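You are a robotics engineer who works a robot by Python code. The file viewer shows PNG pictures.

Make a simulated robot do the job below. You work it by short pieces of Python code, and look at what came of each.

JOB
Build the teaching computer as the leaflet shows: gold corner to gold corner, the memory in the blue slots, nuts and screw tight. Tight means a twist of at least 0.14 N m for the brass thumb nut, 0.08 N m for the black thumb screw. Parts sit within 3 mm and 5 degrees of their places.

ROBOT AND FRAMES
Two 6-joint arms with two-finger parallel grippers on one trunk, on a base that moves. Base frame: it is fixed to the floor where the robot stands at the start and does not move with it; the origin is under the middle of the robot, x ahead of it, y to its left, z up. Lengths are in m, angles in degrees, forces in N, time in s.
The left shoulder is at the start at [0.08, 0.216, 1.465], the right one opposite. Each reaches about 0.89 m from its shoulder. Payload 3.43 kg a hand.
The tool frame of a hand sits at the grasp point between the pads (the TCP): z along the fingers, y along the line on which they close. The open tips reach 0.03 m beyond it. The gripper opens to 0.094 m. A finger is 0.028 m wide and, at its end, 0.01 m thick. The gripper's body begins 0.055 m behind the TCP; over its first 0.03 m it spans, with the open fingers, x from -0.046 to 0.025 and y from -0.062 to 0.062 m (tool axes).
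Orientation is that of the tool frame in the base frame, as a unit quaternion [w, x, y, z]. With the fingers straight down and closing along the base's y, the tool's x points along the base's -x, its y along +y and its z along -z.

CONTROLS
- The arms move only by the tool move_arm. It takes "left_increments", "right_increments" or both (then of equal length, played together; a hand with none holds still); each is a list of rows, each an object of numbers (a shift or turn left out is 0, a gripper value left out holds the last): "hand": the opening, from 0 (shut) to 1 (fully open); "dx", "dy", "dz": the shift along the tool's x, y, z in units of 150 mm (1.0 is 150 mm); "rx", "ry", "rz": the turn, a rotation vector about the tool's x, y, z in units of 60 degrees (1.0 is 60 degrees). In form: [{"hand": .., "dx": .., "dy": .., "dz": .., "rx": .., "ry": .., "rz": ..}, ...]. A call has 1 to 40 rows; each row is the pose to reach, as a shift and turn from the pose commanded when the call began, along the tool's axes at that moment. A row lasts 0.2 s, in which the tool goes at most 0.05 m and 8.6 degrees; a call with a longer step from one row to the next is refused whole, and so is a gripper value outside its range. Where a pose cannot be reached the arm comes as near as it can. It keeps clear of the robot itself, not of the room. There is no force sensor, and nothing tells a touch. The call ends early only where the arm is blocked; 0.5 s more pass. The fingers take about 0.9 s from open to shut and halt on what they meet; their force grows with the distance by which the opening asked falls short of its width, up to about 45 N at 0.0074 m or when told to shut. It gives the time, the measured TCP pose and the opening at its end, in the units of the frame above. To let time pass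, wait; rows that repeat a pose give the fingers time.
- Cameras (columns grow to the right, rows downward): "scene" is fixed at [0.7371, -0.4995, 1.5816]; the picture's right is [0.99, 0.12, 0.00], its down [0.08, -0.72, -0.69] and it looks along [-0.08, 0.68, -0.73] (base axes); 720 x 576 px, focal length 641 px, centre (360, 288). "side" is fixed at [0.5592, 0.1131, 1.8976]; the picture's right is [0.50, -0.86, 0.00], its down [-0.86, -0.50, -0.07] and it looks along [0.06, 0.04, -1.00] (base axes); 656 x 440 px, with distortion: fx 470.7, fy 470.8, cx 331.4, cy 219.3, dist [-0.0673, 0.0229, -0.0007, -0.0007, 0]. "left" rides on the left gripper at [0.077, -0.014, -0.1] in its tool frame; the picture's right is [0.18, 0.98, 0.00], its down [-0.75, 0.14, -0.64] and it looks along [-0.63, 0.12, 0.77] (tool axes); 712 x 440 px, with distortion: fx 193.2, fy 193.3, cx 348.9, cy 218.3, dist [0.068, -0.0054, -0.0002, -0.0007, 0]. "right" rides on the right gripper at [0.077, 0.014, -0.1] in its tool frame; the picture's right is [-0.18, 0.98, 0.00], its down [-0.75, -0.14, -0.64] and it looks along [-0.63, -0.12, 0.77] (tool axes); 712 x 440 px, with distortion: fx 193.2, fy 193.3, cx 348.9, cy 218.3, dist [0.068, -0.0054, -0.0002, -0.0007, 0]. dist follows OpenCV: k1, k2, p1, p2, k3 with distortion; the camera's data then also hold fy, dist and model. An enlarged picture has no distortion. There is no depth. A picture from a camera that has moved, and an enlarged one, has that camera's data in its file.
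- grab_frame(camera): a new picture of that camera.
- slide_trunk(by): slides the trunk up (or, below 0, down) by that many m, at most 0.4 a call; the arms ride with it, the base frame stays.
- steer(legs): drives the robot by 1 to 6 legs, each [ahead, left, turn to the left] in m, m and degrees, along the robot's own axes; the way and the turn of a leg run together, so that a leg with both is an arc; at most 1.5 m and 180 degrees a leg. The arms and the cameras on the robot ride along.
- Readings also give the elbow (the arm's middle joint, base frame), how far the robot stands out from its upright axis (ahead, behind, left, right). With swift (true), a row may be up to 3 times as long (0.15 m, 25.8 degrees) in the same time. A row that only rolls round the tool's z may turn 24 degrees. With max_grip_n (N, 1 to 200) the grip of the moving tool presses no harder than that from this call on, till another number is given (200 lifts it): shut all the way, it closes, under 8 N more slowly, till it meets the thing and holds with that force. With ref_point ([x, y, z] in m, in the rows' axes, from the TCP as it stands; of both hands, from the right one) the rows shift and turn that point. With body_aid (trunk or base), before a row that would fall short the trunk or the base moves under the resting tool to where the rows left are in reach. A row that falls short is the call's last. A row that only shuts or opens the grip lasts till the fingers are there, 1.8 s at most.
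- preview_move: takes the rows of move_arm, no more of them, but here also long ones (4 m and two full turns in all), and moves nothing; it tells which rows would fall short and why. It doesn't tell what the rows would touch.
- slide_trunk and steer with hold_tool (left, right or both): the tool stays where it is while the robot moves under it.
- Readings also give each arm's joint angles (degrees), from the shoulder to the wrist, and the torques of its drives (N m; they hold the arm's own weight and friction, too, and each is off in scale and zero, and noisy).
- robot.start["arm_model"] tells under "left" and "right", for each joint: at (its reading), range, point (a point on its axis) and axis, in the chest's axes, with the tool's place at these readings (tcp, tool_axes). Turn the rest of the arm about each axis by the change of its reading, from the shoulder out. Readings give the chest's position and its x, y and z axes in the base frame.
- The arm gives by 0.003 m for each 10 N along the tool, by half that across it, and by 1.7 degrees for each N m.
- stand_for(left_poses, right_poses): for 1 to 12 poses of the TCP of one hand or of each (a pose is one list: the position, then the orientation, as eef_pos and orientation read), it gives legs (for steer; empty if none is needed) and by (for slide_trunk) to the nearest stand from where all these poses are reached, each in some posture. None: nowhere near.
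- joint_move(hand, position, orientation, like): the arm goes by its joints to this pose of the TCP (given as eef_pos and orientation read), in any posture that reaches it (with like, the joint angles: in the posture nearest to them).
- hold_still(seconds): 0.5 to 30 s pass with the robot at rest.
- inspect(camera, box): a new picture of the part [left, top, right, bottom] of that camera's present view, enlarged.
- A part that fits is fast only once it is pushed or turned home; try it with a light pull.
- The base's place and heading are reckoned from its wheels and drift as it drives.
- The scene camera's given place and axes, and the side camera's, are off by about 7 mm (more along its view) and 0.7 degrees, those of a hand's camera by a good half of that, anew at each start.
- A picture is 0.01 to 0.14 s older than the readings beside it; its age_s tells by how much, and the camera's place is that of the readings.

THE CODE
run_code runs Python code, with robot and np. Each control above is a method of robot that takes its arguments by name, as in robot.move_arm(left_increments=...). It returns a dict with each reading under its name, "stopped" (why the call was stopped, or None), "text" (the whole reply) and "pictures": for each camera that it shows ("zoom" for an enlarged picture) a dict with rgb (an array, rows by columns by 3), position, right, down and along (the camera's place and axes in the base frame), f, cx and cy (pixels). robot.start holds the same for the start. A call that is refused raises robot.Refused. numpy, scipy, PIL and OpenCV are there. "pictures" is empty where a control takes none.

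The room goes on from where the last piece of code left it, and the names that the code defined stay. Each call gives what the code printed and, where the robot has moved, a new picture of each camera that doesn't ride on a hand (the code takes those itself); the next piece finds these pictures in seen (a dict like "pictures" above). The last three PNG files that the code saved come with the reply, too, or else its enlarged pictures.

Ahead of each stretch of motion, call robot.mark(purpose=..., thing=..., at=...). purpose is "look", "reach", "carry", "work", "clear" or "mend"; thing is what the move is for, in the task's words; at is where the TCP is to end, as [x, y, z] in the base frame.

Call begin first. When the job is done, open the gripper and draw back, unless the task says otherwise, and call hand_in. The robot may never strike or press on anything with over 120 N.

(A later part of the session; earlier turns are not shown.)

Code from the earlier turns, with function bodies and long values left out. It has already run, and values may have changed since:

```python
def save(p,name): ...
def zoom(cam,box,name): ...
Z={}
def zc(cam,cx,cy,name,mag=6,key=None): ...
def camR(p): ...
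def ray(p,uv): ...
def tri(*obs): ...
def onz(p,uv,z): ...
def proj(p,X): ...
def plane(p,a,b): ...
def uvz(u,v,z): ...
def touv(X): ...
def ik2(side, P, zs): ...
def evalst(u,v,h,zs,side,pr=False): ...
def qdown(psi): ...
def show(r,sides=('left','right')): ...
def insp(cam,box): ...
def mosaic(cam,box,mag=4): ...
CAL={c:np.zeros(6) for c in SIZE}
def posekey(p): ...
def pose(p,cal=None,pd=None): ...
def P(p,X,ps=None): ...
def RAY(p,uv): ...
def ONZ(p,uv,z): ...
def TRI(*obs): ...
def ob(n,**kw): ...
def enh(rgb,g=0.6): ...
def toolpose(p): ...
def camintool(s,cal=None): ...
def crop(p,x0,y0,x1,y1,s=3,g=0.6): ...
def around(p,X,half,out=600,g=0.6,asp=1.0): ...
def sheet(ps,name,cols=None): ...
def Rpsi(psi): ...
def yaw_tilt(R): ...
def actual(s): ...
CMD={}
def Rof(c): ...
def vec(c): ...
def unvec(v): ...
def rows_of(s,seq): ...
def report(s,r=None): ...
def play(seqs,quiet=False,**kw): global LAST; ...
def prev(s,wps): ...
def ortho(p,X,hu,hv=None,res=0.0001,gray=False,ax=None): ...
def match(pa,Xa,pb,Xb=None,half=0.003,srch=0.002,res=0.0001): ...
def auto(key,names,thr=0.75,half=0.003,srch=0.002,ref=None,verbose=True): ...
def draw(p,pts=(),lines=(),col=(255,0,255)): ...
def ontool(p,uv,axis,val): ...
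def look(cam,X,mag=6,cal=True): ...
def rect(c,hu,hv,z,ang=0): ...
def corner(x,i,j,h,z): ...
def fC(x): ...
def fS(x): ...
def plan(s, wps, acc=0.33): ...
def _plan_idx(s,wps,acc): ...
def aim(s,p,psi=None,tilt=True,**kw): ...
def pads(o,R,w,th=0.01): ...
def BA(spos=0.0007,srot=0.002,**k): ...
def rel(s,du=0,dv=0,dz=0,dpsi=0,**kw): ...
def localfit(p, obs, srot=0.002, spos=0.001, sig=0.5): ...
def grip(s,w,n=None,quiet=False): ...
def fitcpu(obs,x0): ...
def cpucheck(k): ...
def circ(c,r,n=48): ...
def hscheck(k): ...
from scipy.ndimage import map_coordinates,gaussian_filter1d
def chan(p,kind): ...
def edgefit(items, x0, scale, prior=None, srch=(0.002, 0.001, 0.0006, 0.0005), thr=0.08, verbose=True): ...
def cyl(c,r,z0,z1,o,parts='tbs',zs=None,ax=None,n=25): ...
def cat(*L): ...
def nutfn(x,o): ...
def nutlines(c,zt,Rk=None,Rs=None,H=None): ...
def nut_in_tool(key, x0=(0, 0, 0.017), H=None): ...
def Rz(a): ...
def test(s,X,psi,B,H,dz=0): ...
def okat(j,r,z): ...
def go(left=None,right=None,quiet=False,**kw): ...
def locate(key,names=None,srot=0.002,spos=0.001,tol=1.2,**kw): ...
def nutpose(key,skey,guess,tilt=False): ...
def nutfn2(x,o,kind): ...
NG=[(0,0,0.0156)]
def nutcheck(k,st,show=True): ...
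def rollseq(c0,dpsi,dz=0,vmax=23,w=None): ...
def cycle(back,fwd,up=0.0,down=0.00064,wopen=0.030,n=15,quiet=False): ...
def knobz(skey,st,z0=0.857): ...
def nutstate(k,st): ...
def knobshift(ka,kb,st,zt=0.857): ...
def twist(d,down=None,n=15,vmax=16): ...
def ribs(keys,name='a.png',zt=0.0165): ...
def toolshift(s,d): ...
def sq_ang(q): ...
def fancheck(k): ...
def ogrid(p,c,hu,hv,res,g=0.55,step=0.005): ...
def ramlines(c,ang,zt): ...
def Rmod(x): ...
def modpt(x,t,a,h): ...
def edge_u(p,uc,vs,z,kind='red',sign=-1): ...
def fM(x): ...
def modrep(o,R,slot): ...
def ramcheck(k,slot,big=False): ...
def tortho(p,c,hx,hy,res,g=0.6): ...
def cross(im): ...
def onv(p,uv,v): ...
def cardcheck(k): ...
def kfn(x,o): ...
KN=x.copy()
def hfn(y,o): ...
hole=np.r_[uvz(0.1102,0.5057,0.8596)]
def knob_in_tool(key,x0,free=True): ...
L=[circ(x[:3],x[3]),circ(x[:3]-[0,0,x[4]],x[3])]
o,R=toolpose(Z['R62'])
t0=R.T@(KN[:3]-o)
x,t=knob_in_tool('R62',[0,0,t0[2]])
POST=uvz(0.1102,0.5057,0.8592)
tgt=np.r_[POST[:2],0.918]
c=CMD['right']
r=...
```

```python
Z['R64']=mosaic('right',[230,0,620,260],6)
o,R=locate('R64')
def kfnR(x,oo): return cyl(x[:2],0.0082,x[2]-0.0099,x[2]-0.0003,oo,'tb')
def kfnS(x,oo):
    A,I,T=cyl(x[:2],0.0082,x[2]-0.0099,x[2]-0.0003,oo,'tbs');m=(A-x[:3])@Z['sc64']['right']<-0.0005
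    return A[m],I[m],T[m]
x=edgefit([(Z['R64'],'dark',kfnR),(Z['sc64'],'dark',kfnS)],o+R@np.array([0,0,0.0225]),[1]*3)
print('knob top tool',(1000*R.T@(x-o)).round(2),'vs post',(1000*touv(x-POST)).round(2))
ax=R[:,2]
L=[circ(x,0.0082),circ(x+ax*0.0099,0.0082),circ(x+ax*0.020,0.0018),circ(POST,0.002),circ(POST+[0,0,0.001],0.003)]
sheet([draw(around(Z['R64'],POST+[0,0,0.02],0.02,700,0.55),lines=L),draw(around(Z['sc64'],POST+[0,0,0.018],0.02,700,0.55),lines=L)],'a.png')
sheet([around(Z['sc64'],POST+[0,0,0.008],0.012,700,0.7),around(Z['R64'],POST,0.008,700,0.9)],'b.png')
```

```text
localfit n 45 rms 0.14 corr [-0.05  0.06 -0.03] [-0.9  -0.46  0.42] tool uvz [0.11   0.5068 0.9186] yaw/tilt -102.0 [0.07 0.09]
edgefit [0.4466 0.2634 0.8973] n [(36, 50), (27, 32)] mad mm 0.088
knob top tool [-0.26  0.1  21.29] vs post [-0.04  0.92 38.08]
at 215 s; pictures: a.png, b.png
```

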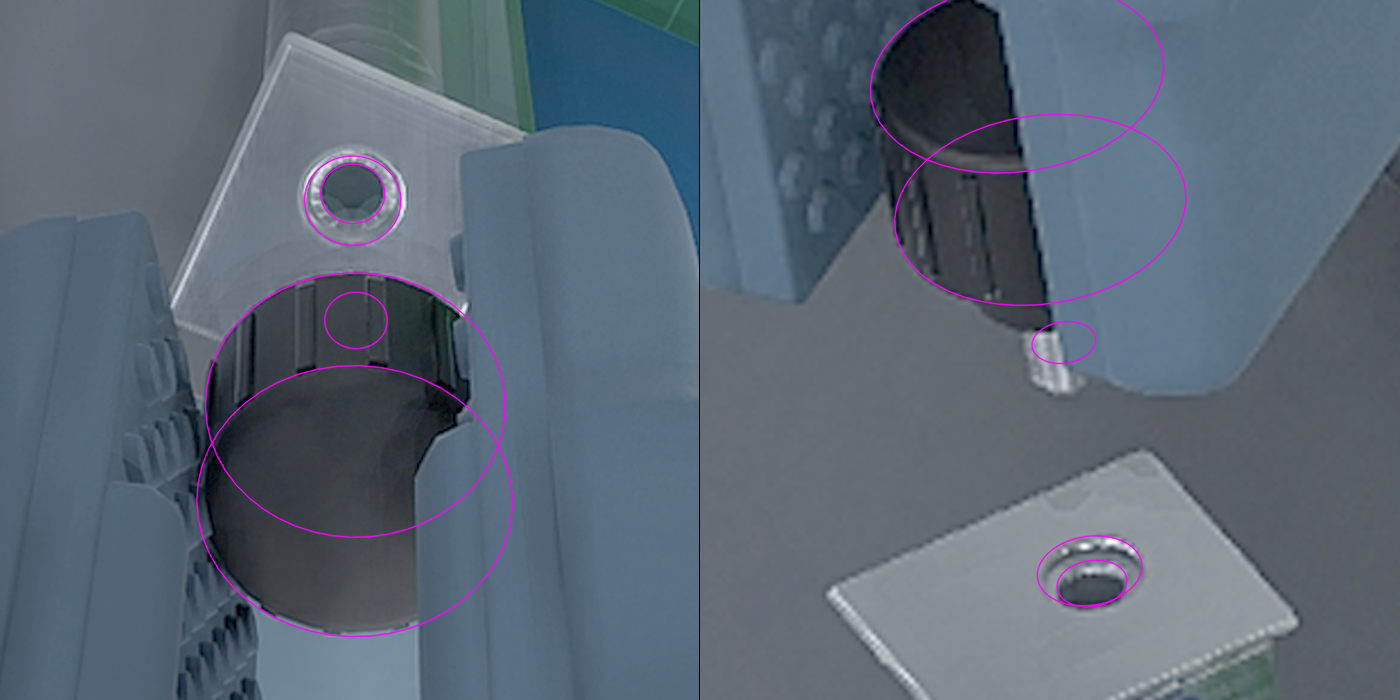

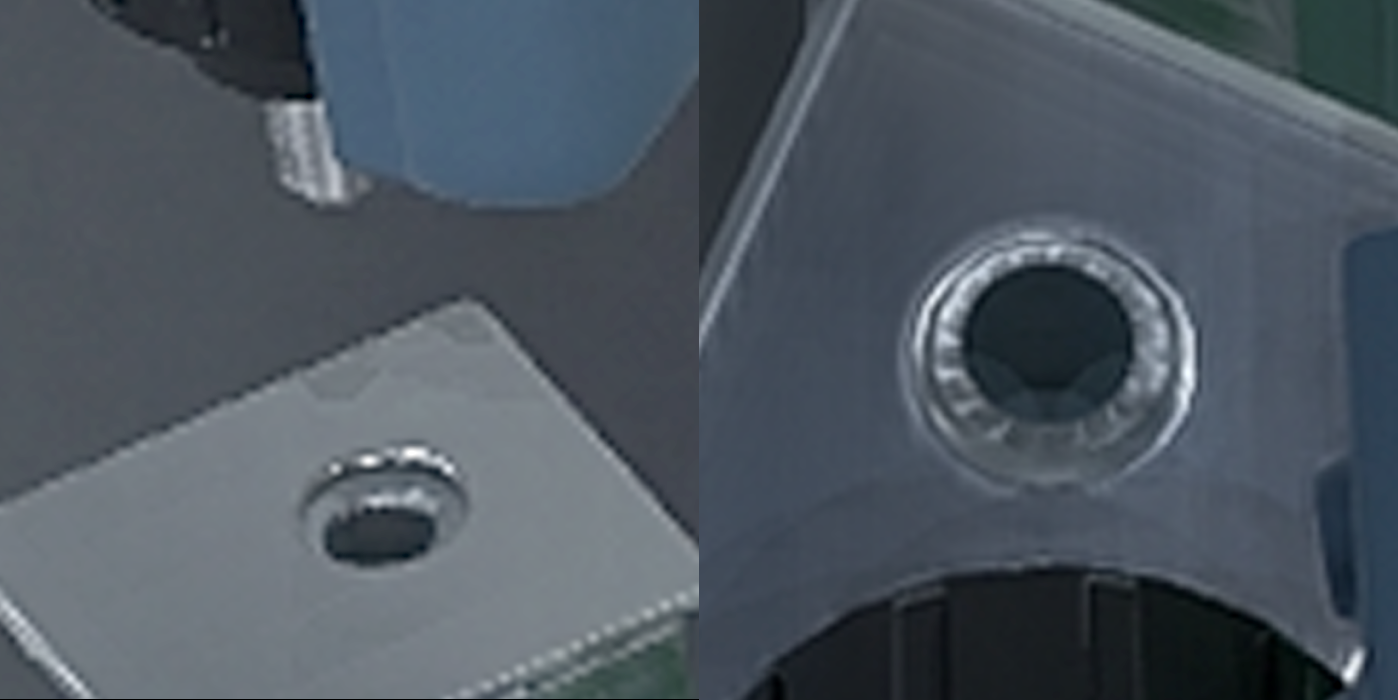

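```python
def sparts(x):
    return x[:3],np.array([x[3],x[4],x[2]])
def mk(cam,key):
    def knob(x,oo):
        a=np.array([x[3],x[4],x[2]])
        if cam=='R': return cyl(x[:2],0.0082,x[2]-0.0099,x[2]-0.0003,oo,'tb',ax=a)
        A,I,T=cyl(x[:2],0.0082,x[2]-0.0099,x[2]-0.0003,oo,'tbs',ax=a);m=np.array([(A0-x0[:3])@Z[key]['right']<-0.002 for A0 in cyl(x0[:2],0.0082,x0[2]-0.0099,x0[2]-0.0003,oo,'tbs')[0]])
        return A[m],I[m],T[m]
    return knob
def stem(x,oo):
    a=np.array([x[3],x[4],x[2]])
    B=cyl(x[:2],x[5],x[2]-x[6],0,oo,'b',ax=a,n=15);S=cyl(x[:2],x[5],0,0,oo,'s',zs=(x[2]-x[6]-0.0005,x[2]-x[6]+0.004),ax=a)
    l=0 if (S[0][0]-S[0][8])@Z['sc64']['right']<0 else 8
    return cat(B,tuple(s[l:l+8] for s in S))
x0=np.r_[x,0.02,0,0.0018,0.0225]
y=edgefit([(Z['R64'],'dark',mk('R','R64')),(Z['sc64'],'dark',mk('S','sc64')),(Z['sc64'],'bright',stem)],x0,[1,1,1,50,50,1,1],prior=[1,1,1,0.05,0.03,0.0003,0.003],srch=(0.001,0.0006,0.0005))
tip=y[:3]+np.array([y[3],y[4],1])*(-y[6])
print('tilt deg',np.degrees(y[3:5]),'tool',(1000*R.T@(y[:3]-o)).round(2),(1000*R.T@(tip-o)).round(2),'tip-post',(1000*touv(tip-POST)).round(2))
axx=-np.array([y[3],y[4],1])
L=[circ(y[:3],0.0082),circ(y[:3]+axx*0.0099,0.0082),circ(y[:3]+axx*0.016,0.0045),circ(tip,y[5])]
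sheet([draw(around(Z['R64'],POST+[0,0,0.03],0.014,700,0.55),lines=L),draw(around(Z['sc64'],POST+[0,0,0.025],0.014,700,0.55),lines=L)],'a.png')
sheet([cross(tortho(Z[k],[0,0,0.0213],0.016,0.016,0.00005,0.5)) for k in('R63','R64')],'b.png')
```

```text
edgefit [0.4467 0.2635 0.8974 0.0241 0.0065 0.0018 0.0222] n [(37, 50), (27, 28), (22, 23)] mad mm 0.045
tilt deg [1.3831 0.373 ] tool [-0.13  0.24 21.13] [-0.4  -0.22 43.37] tip-post [-0.27  0.62 16.  ]
at 215 s; pictures: a.png, b.png
```

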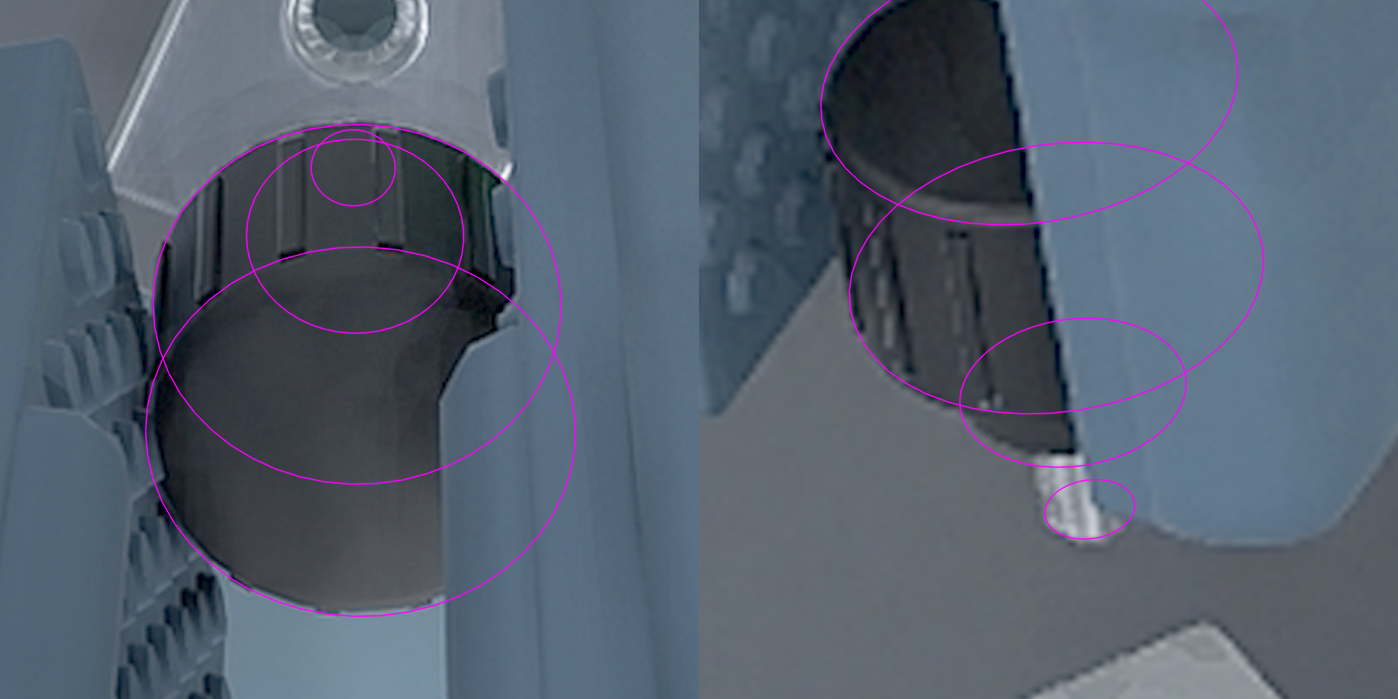

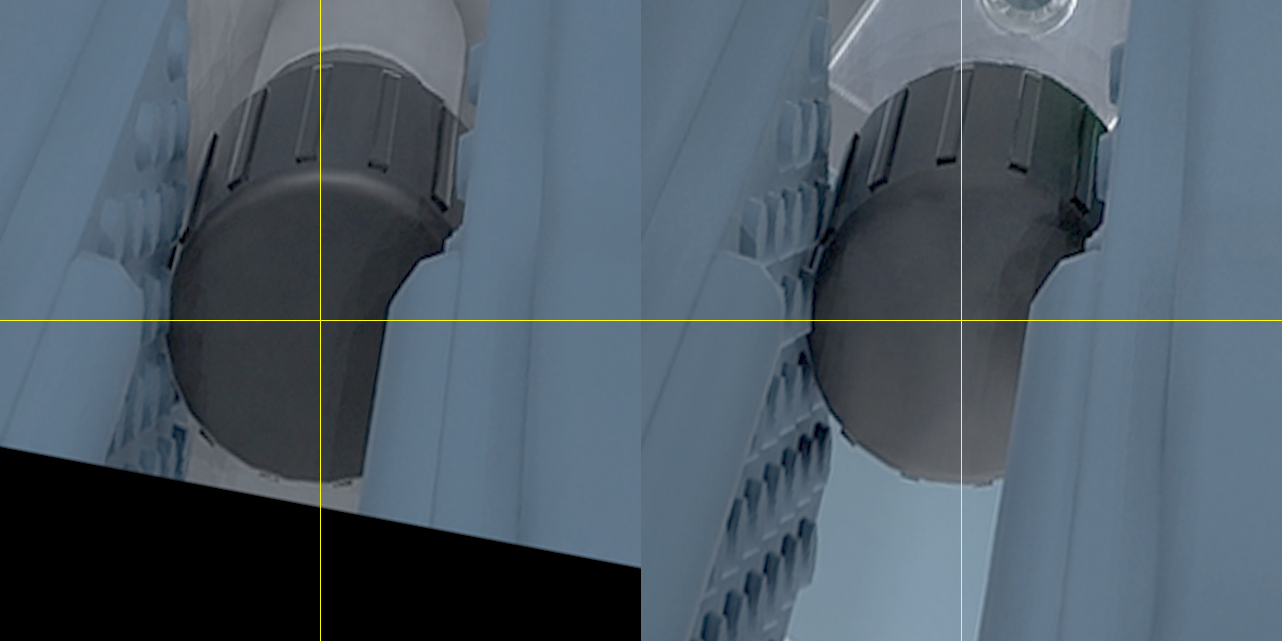

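```python
STOP=R.T@(y[:3]-o);STIP=R.T@(tip-o)
def screwcheck(k,show=True,loc=True):
    Z['R'+k]=mosaic('right',[230,0,620,260],6);Z['sc'+k]=look('scene',POST+[0,0,0.01])
    o,R=locate('R'+k);top=o+R@STOP;tip=o+R@STIP
    print('tip-post',(1000*touv(tip-POST)).round(2),'top-post',(1000*touv(top-POST)).round(2),'tool-cmd',(1000*touv(o-CMD['right']['p'])).round(2))
    a=(tip-top)/np.linalg.norm(tip-top)
    L=[circ(top,0.0082),circ(top+a*0.0099,0.0082),circ(top+a*0.015,0.0045),circ(tip,0.0018)]
    if show: sheet([draw(around(Z['R'+k],POST+[0,0,0.012],0.018,600,0.55),[POST],L),draw(around(Z['sc'+k],POST+[0,0,0.01],0.018,600,0.55),[POST],L)],'a.png')
    return o,R
r=go(right=[rel('right',0.00025,-0.0006,-0.0132,v=0.04)],max_grip_n=15)
o,R=screwcheck('65')
```

```text
t 215.7 rows 2
right at [0.4467 0.2625 0.9056] uv [0.1109 0.5061] psi -102.00 tilt [0.22 0.07] | err mm [1.03 0.32 0.76] dpsi -0.00 | read-pic [0.8 0.6 0.6] w 0.0148 
   q [-50.7, 5.7, 0.0, 102.2, 0.0, -107.7, -167.8] tau [-0.95, 10.45, 0.77, 7.34, 0.32, -0.02, -0.03] chestz 1.4078
localfit n 41 rms 0.13 corr [-0.09  0.02 -0.05] [-0.69  0.77  0.36] tool uvz [0.1099 0.5059 0.9061] yaw/tilt -102.05 [0.13 0.09]
tip-post [-0.35 -0.21  3.48] top-post [-0.08  0.27 25.72] tool-cmd [-0.54  0.83  1.25]
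at 216 s; pictures: scene, side, a.png
```

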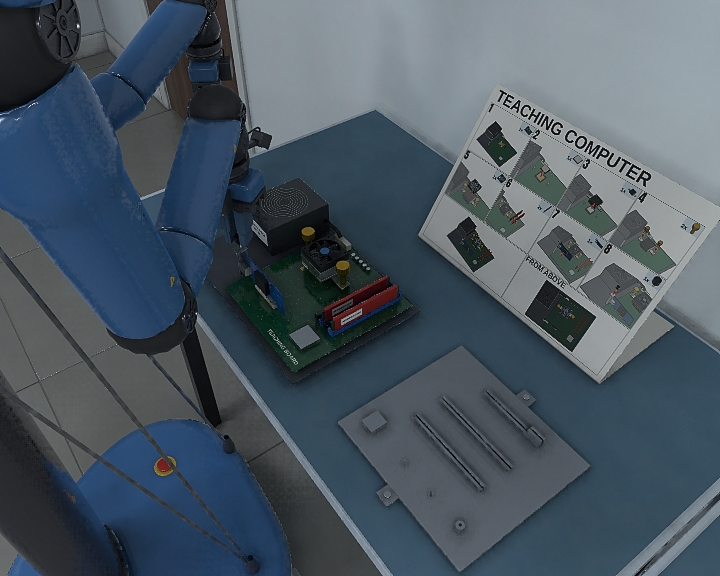

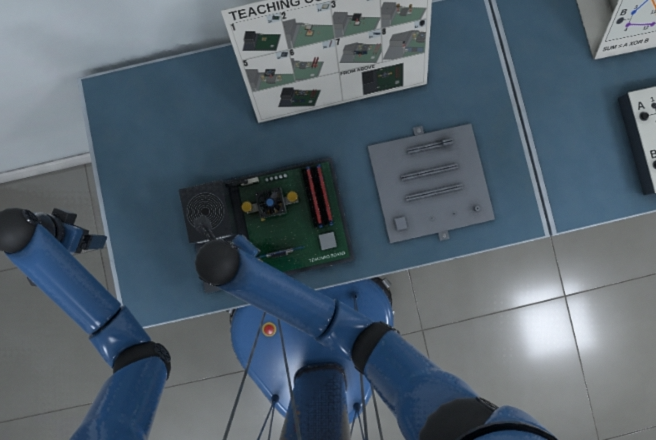

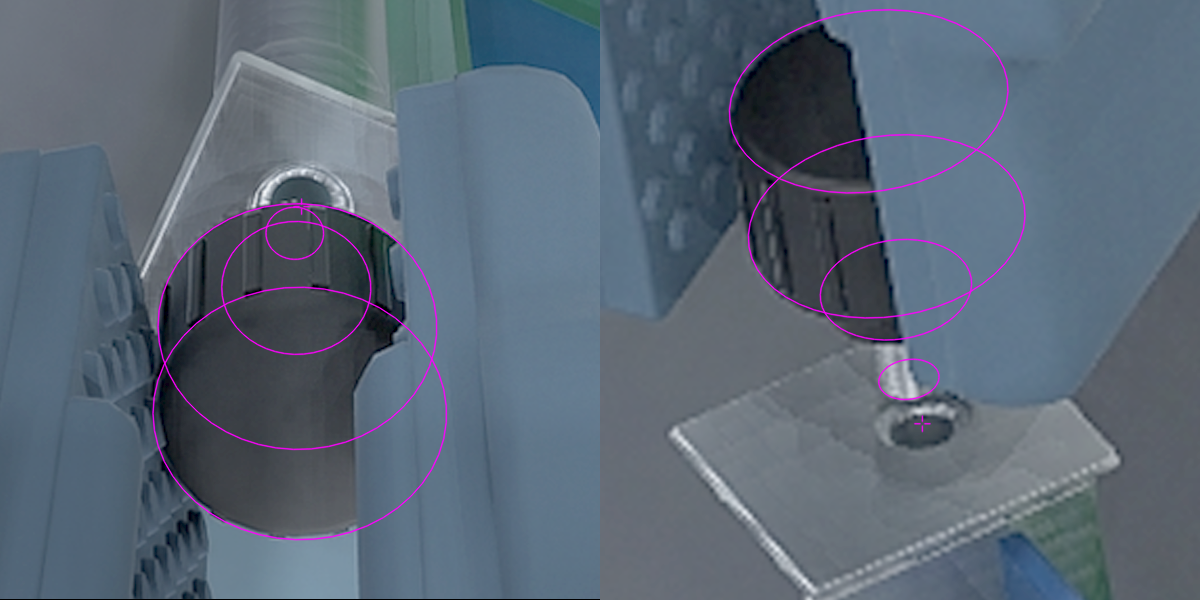

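```python
r=go(right=[rel('right',0.00025,0.0,-0.008,v=0.015)],max_grip_n=15)
o,R=screwcheck('66')
```

```text
t 216.3 rows 2
right at [0.448  0.2617 0.9005] uv [0.1124 0.5065] psi -102.11 tilt [ 0.27 -0.06] | err mm [ 2.16 -0.25  3.73] dpsi -0.11 | read-pic [-0.9  0.5 -0.1] w 0.0148 
   q [-50.7, 5.4, 0.0, 101.4, 0.0, -106.5, -167.8] tau [-0.03, 5.85, 0.82, 4.34, 0.34, -0.13, -0.07] chestz 1.408
localfit n 41 rms 0.1 corr [-0.09  0.1   0.07] [-2.02  1.16 -0.65] tool uvz [0.1102 0.5056 0.9   ] yaw/tilt -102.04 [0.18 0.04]
tip-post [-0.08 -0.47 -2.53] top-post [ 0.2  -0.02 19.71] tool-cmd [-0.5   0.52  3.24]
at 216 s; pictures: scene, side, a.png
```

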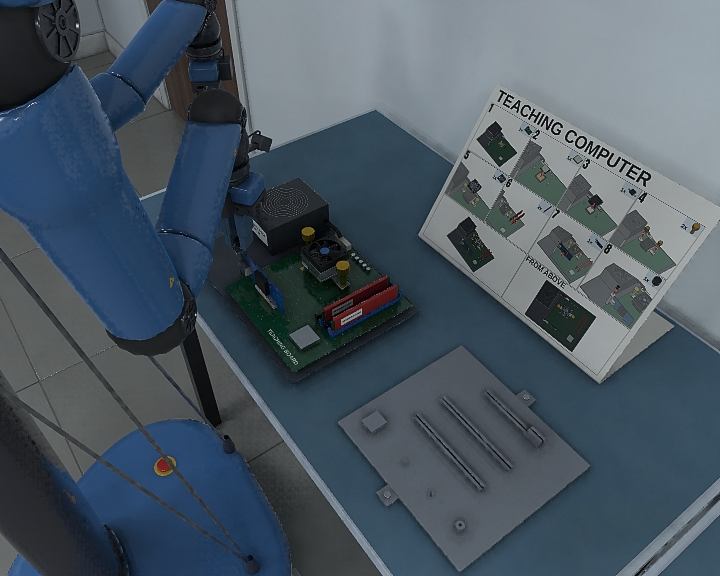

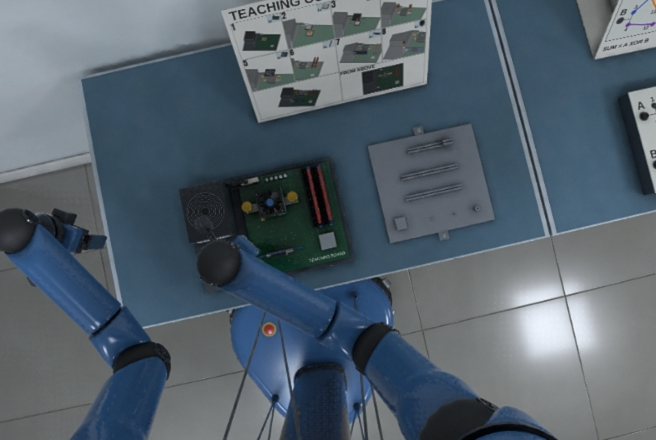

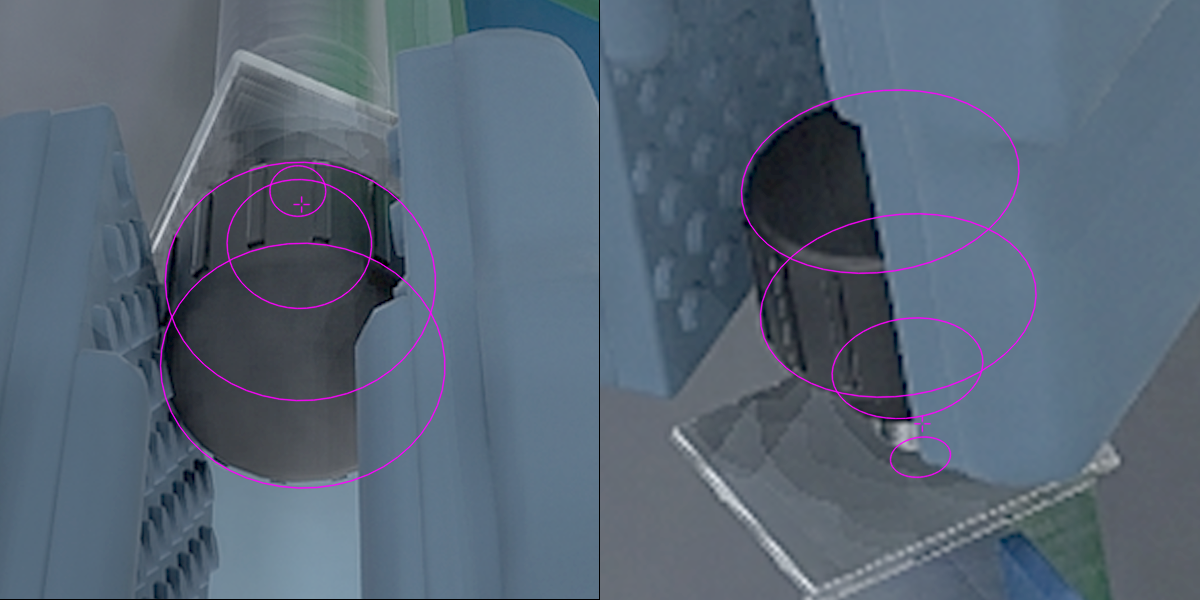

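```python
robot.mark(purpose='work',thing='black thumb screw',at=list(map(float,CMD['right']['p']-[0,0,0.001])))
r=twist(336,down=0.0004,n=15,vmax=23)
o,R=screwcheck('67')
```

```text
turned 336 psi -78.0 q7 168.2 tau [0.08, 8.14, 0.58, 4.67, 0.29, -0.1, -0.04] w 0.0147 None
localfit n 44 rms 0.11 corr [-0.02  0.03  0.09] [-1.74  0.17 -0.61] tool uvz [0.1102 0.5055 0.8991] yaw/tilt -77.87 [ 0.27 -0.12]
tip-post [ 0.13 -0.37 -3.45] top-post [ 0.17  0.06 18.8 ] tool-cmd [-0.52  0.42  2.73]
at 220 s; pictures: scene, side, a.png
```

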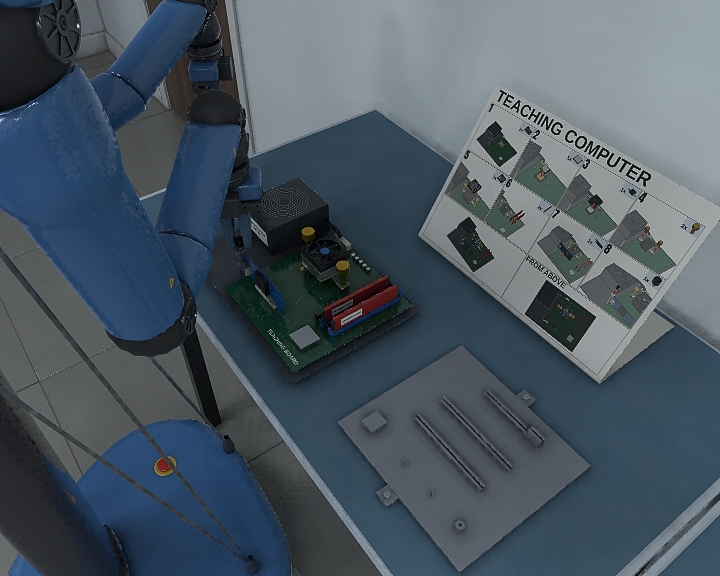

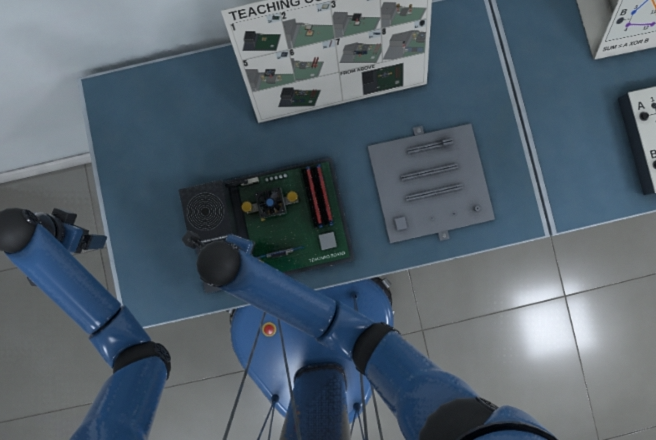

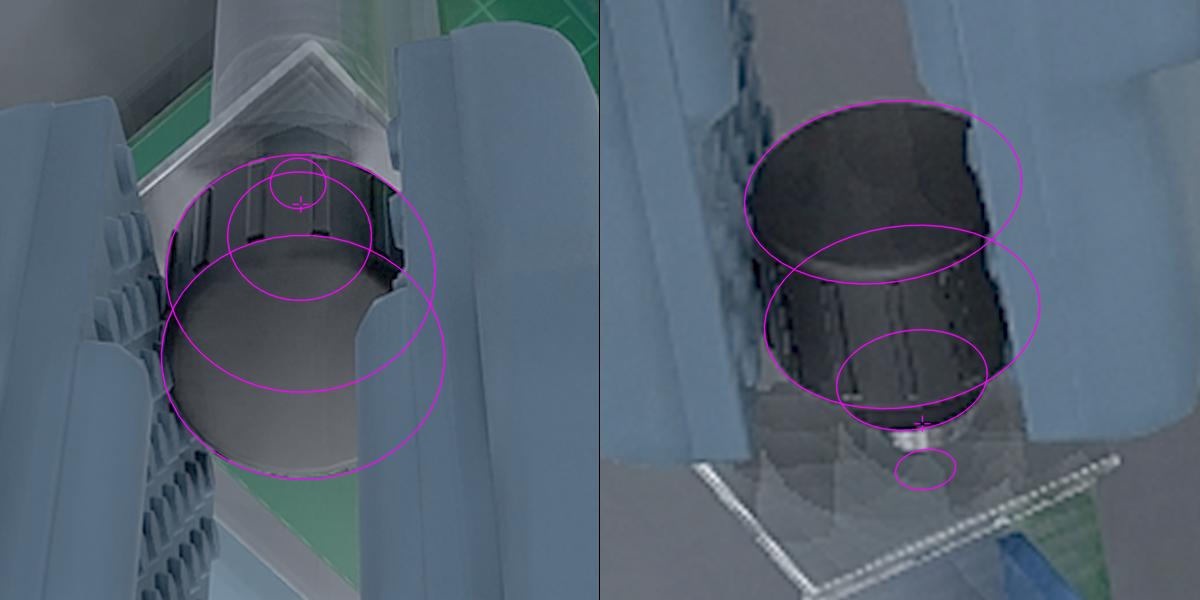

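```python
r=cycle(338,338,up=0.0012,down=0.0008,wopen=0.025,n=15)
def screwfit(k):
    Z['R'+k]=mosaic('right',[230,0,620,260],6);Z['sc'+k]=look('scene',POST+[0,0,0.01])
    o,R=locate('R'+k)
    def fS(x,oo): return cyl(x[:2],0.0082,x[2]-0.0099,x[2]-0.0003,oo,'tb')
    x=edgefit([(Z['R'+k],'dark',fS),(Z['sc'+k],'dark',fS)],POST+[0,0,SH[-1]-0.0005],[1]*3,prior=[0.0003,0.0003,0.002],srch=(0.001,0.0006,0.0005))
    SH.append(x[2]-POST[2]);print('top-post',(1000*touv(x-POST)).round(2),'in tool',(1000*R.T@(x-o)).round(2),'tool-cmd',(1000*touv(o-CMD['right']['p'])).round(2))
    L=[circ(x,0.0082),circ(x-[0,0,0.0099],0.0082),circ(x-[0,0,0.015],0.0045)]
    sheet([draw(around(Z['R'+k],POST+[0,0,0.012],0.018,600,0.5),[],L),around(Z['sc'+k],POST+[0,0,0.008],0.018,600,0.5)],'a.png');return x,o,R
SH=[0.0188]
x,o,R=screwfit('68')
```

```text
t 230.0 rows 36
right at [0.446  0.2624 0.8961] uv [0.1105 0.5055] psi -77.85 tilt [-0.24  0.06] | err mm [ 0.21  0.42 -0.68] dpsi 0.15 | read-pic [0.8 0.1 1.6] w 0.0147 
   q [-50.7, 5.5, 0.0, 100.6, 0.1, -106.4, 168.1] tau [-0.05, 13.22, 0.62, 9.2, 0.22, 0.04, -0.16] chestz 1.4078
localfit n 43 rms 0.09 corr [-0.05  0.04 -0.03] [0.03 0.02 0.02] tool uvz [0.1105 0.5054 0.8962] yaw/tilt -77.88 [-0.29  0.1 ]
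edgefit [0.4462 0.2626 0.8776] n [(30, 50), (29, 50)] mad mm 0.094
top-post [ 0.3   0.09 18.41] in tool [ 0.3   0.34 18.6 ] tool-cmd [-0.17  0.33 -0.59]
at 230 s; pictures: scene, side, a.png
```

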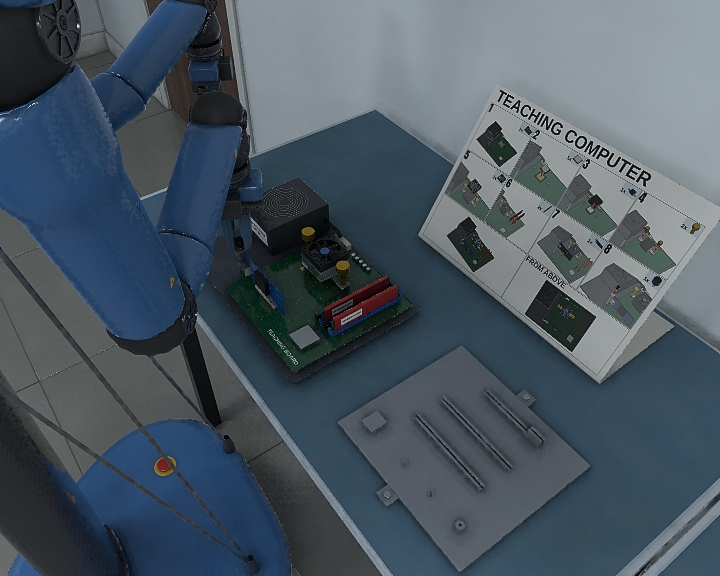

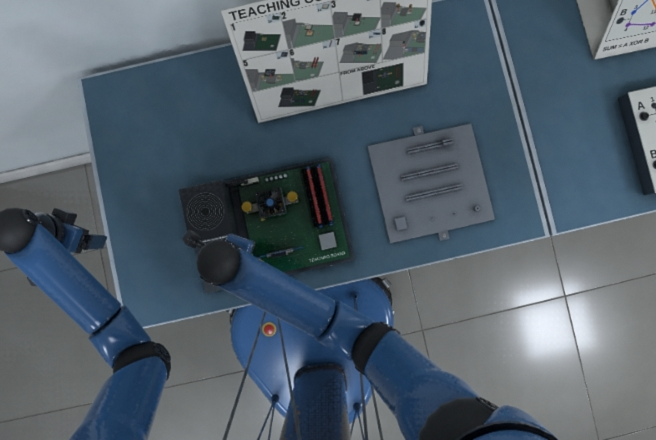

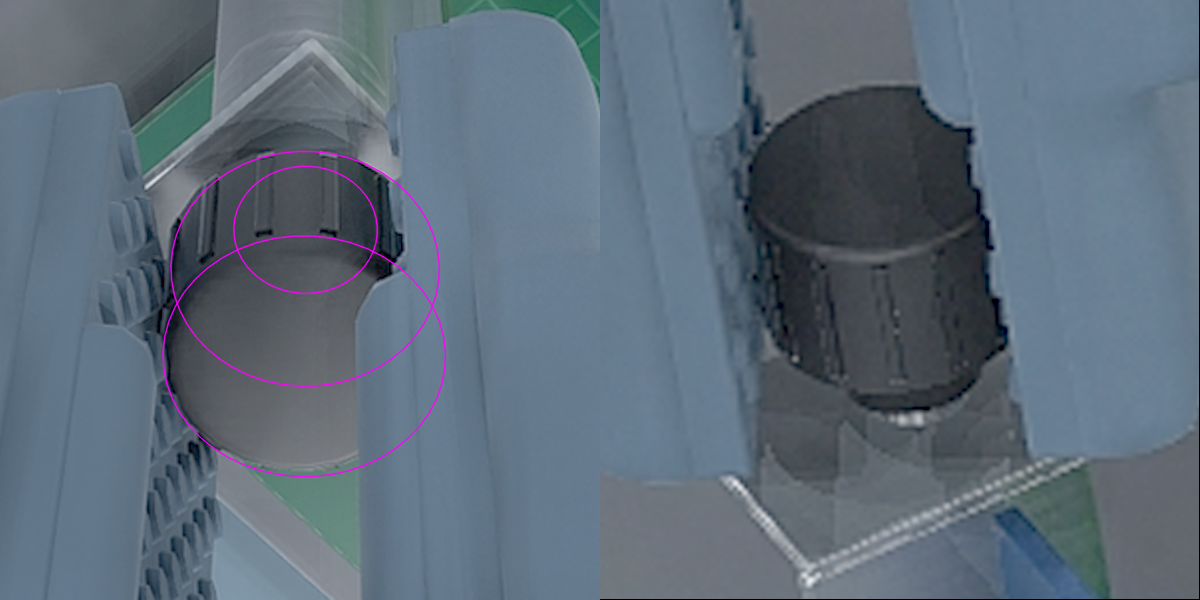

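```python
def heights(keys,show=True):
    out=[];ims=[]
    for k in keys:
        p=Z['sc'+k];C=around(p,POST+[0,0,0.006],0.014,460,0.5);ims.append(C)
        c=chan(p,'bright');oo=pose(p)[0];d=(oo-POST)[:2];d/=np.linalg.norm(d);n=np.array([-d[1],d[0]])
        zs=np.arange(0.012,0.024,0.00002);best=[]
        for a in np.radians(np.linspace(-25,25,11)):
            q=0.008*(np.cos(a)*d+np.sin(a)*n)
            uv=P(p,np.array([POST+[q[0],q[1],z] for z in zs]));best.append(map_coordinates(c,[uv[:,1],uv[:,0]],order=1))
        f=gaussian_filter1d(np.mean(best,0),5);out.append(round(1000*zs[f.argmax()],2))
    if show: sheet(ims,'a.png',3)
    return out
print(heights(['66','67','68']))
```

```text
[np.float64(19.94), np.float64(19.26), np.float64(18.64)]
at 230 s; pictures: a.png
```

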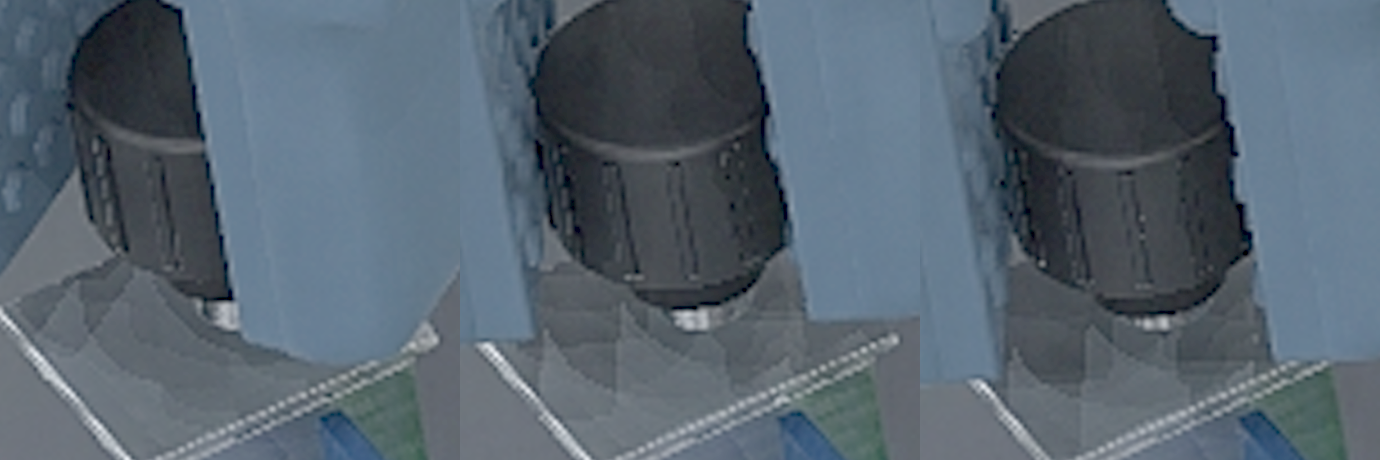

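```python
def taus(n=6):
    return None
for k in('69','70'):
    r=cycle(338,338,up=0.0002,down=0.00066,wopen=0.025,n=15)
    Z['sc'+k]=look('scene',POST+[0,0,0.01]);Z['R'+k]=mosaic('right',[230,0,620,260],6);o,R=locate('R'+k)
    h=heights(['68',k] if k=='69' else ['68','69','70']);print(h)
    if h[-2]-h[-1]<0.4: break
```

```text
t 239.3 rows 36
right at [0.447  0.2606 0.8975] uv [0.1125 0.505 ] psi -77.90 tilt [-0.05 -0.17] | err mm [ 1.14 -1.35  1.13] dpsi 0.10 | read-pic [-1.2 -0.   0.4] w 0.0147 
   q [-50.8, 5.4, 0.0, 101.0, -0.2, -106.5, 168.1] tau [-0.39, 10.75, 0.46, 6.94, 0.21, 0.2, -0.15] chestz 1.4078
localfit n 43 rms 0.11 corr [-0.08  0.01  0.  ] [-0.94  1.03 -0.04] tool uvz [0.1111 0.5049 0.8975] yaw/tilt -77.9 [-0.12 -0.15]
[np.float64(18.64), np.float64(17.94)]
t 248.6 rows 36
right at [0.447  0.2609 0.8973] uv [0.1123 0.5053] psi -78.31 tilt [ 0.02 -0.18] | err mm [ 1.2  -1.05  1.4 ] dpsi -0.31 | read-pic [0.7 0.8 0.3] w 0.0148 
   q [-50.8, 5.4, 0.0, 100.8, -0.2, -106.3, 168.6] tau [-0.28, 12.11, 0.39, 7.54, 0.34, 0.38, -0.04] chestz 1.4061
localfit n 43 rms 0.12 corr [-0.06  0.02  0.01] [-1.09  0.94 -0.57] tool uvz [0.1109 0.505  0.8968] yaw/tilt -78.3 [-0.04 -0.17]
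[np.float64(18.64), np.float64(17.94), np.float64(17.3)]
at 249 s; pictures: scene, side, a.png
```

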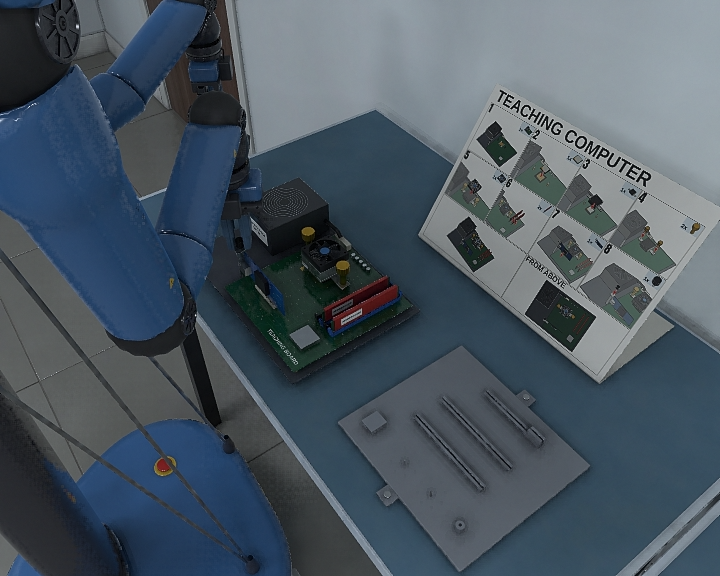

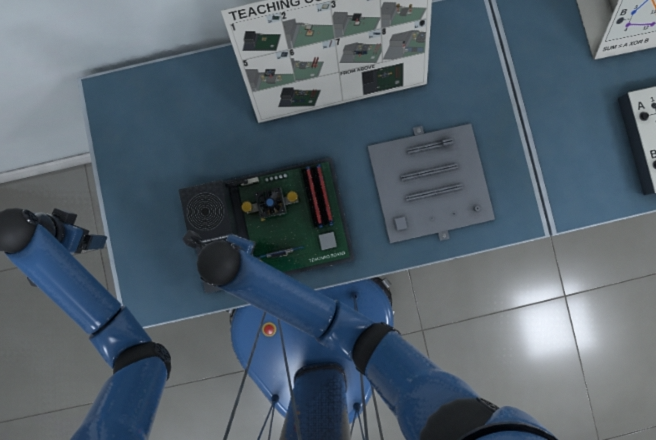

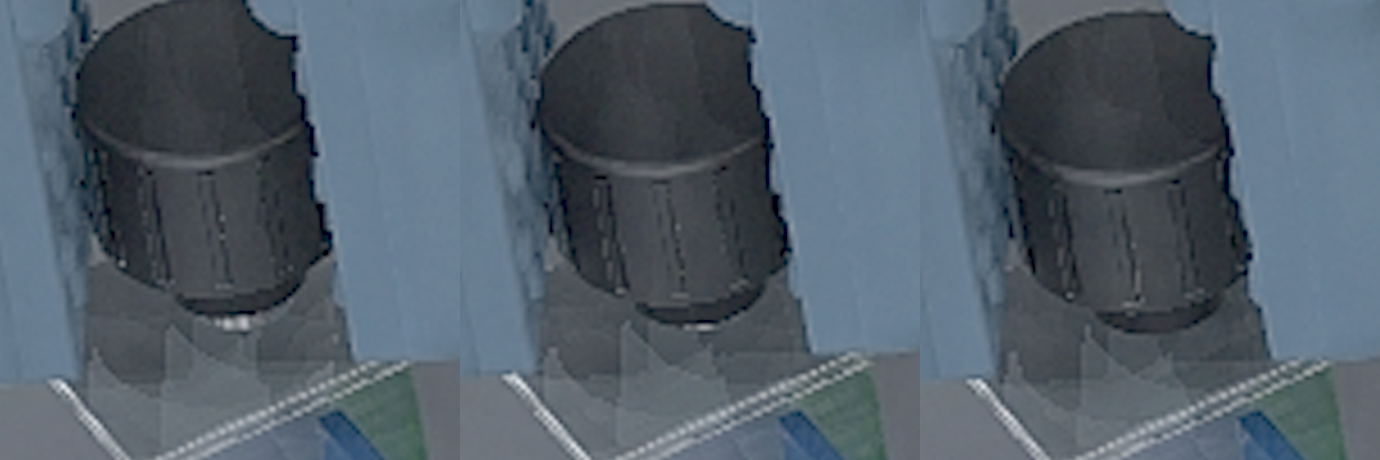

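```python
def regrip(back,up=0.0,wopen=0.025,n=15):
    c=dict(CMD['right'],w=wopen);q=rollseq(c,back,up)
    return play({'right':[c]+q+[dict(q[-1],w=0.0)]},True,max_grip_n=n)
def kpic(k):
    Z['R'+k]=mosaic('right',[330,60,440,150],6);Z['sc'+k]=look('scene',POST+[0,0,0.01])
    return cross(tortho(Z['R'+k],[0.003,0,0.021],0.011,0.011,0.00005,0.45))
r=regrip(338,0.0);A=kpic('71');print(r['right_joint torques'],r['right_joint angles'][6],r['right_grip_width'])
r=twist(180,n=15,vmax=23);B=kpic('72');print(heights(['70','71','72']))
sheet([A,B],'b.png')
```

```text
[-0.2, 12.82, 0.92, 7.47, 0.32, 0.08, -0.11] -169.6 0.0147
turned 180 psi 80.0 q7 10.2 tau [-0.49, 11.49, 0.69, 7.07, 0.36, 0.2, 0.04] w 0.0149 None
[np.float64(17.3), np.float64(17.28), np.float64(17.14)]
at 257 s; pictures: scene, side, a.png, b.png
```

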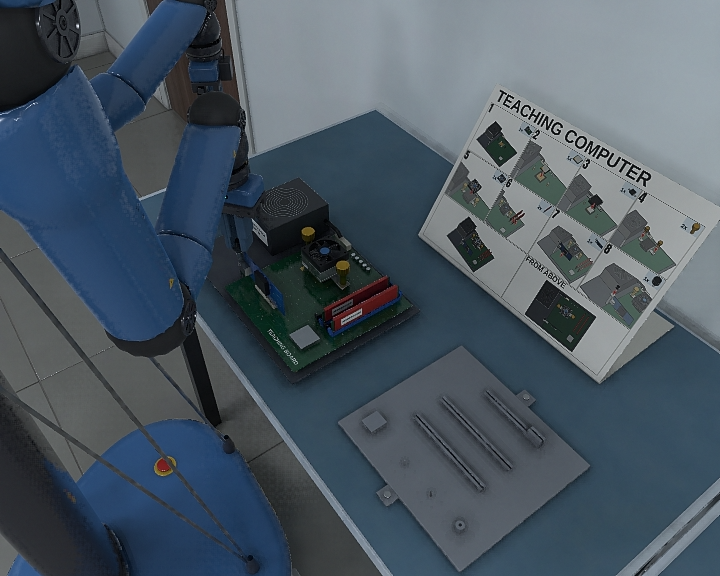

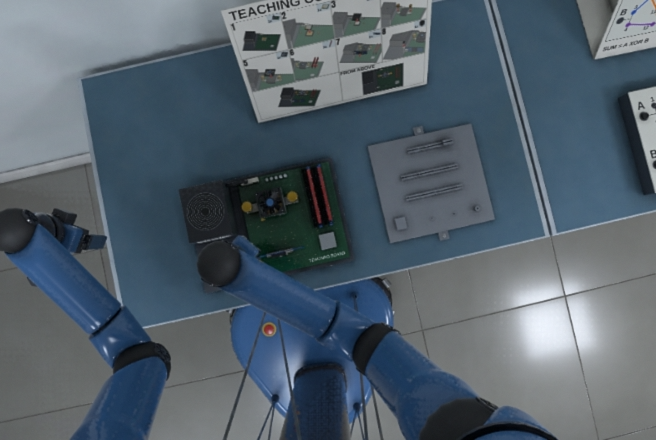

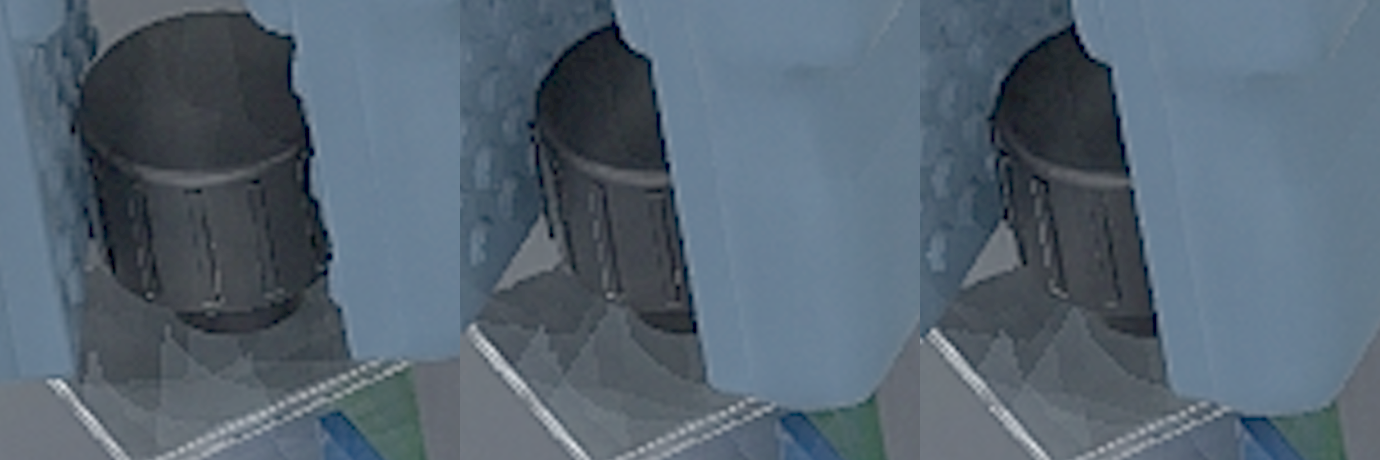

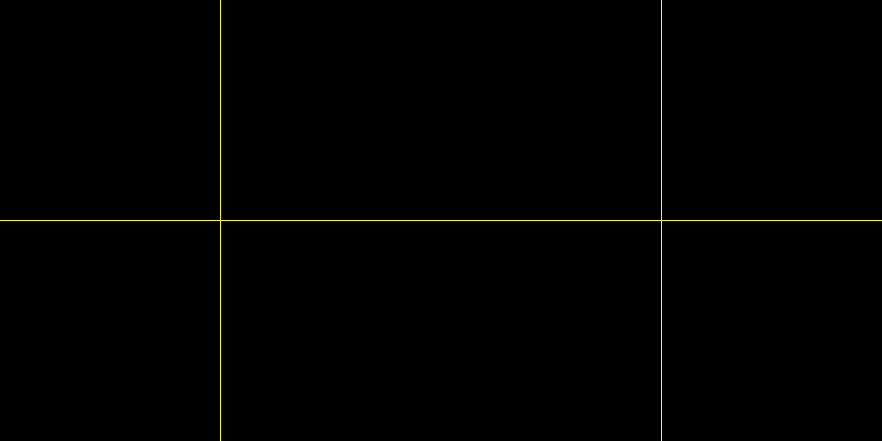

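```python
def kpic(k):
    p=robot.grab_frame(camera='right')['pictures']['right'];p['cam']='right';o,R=toolpose(p)
    Z['R'+k]=look('right',o+R@np.array([0.002,0,0.022]));Z['sc'+k]=look('scene',POST+[0,0,0.01])
    return around(Z['R'+k],o+R@np.array([0.002,0,0.022]),0.012,460,0.45)
B=kpic('72')
rs=[robot.grab_frame(camera='right') for i in range(4)]
print([r.get('right_joint torques') for r in rs]);print(rs[0]['text'][:600])
sheet([B],'b.png')
```

```text
[None, None, None, None]
taken
at 257 s; pictures: b.png
```

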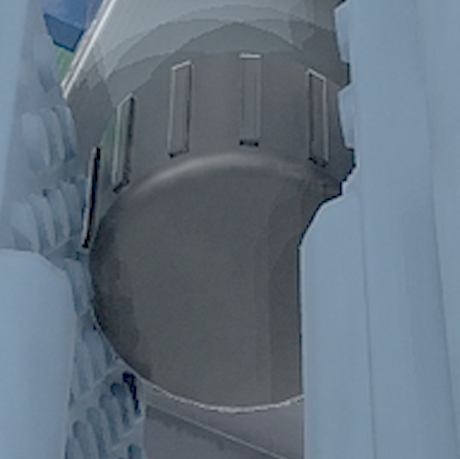

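```python
r=grip('right',0.0,27,True);print(r['right_joint torques'],r['right_grip_width'])
A=kpic('73')
r=twist(35,down=0.00005,n=27,vmax=10);B=kpic('74');print(heights(['72','73','74']))
sheet([A,B],'b.png')
```

```text
[-0.7, 10.64, 0.75, 5.62, 0.3, 0.27, -0.01] 0.0145
turned 35 psi 45.0 q7 45.1 tau [-0.27, 10.87, 1.0, 6.6, 0.4, 0.07, 0.08] w 0.0146 None
[np.float64(17.14), np.float64(17.16), np.float64(13.12)]
at 259 s; pictures: scene, side, a.png, b.png
```

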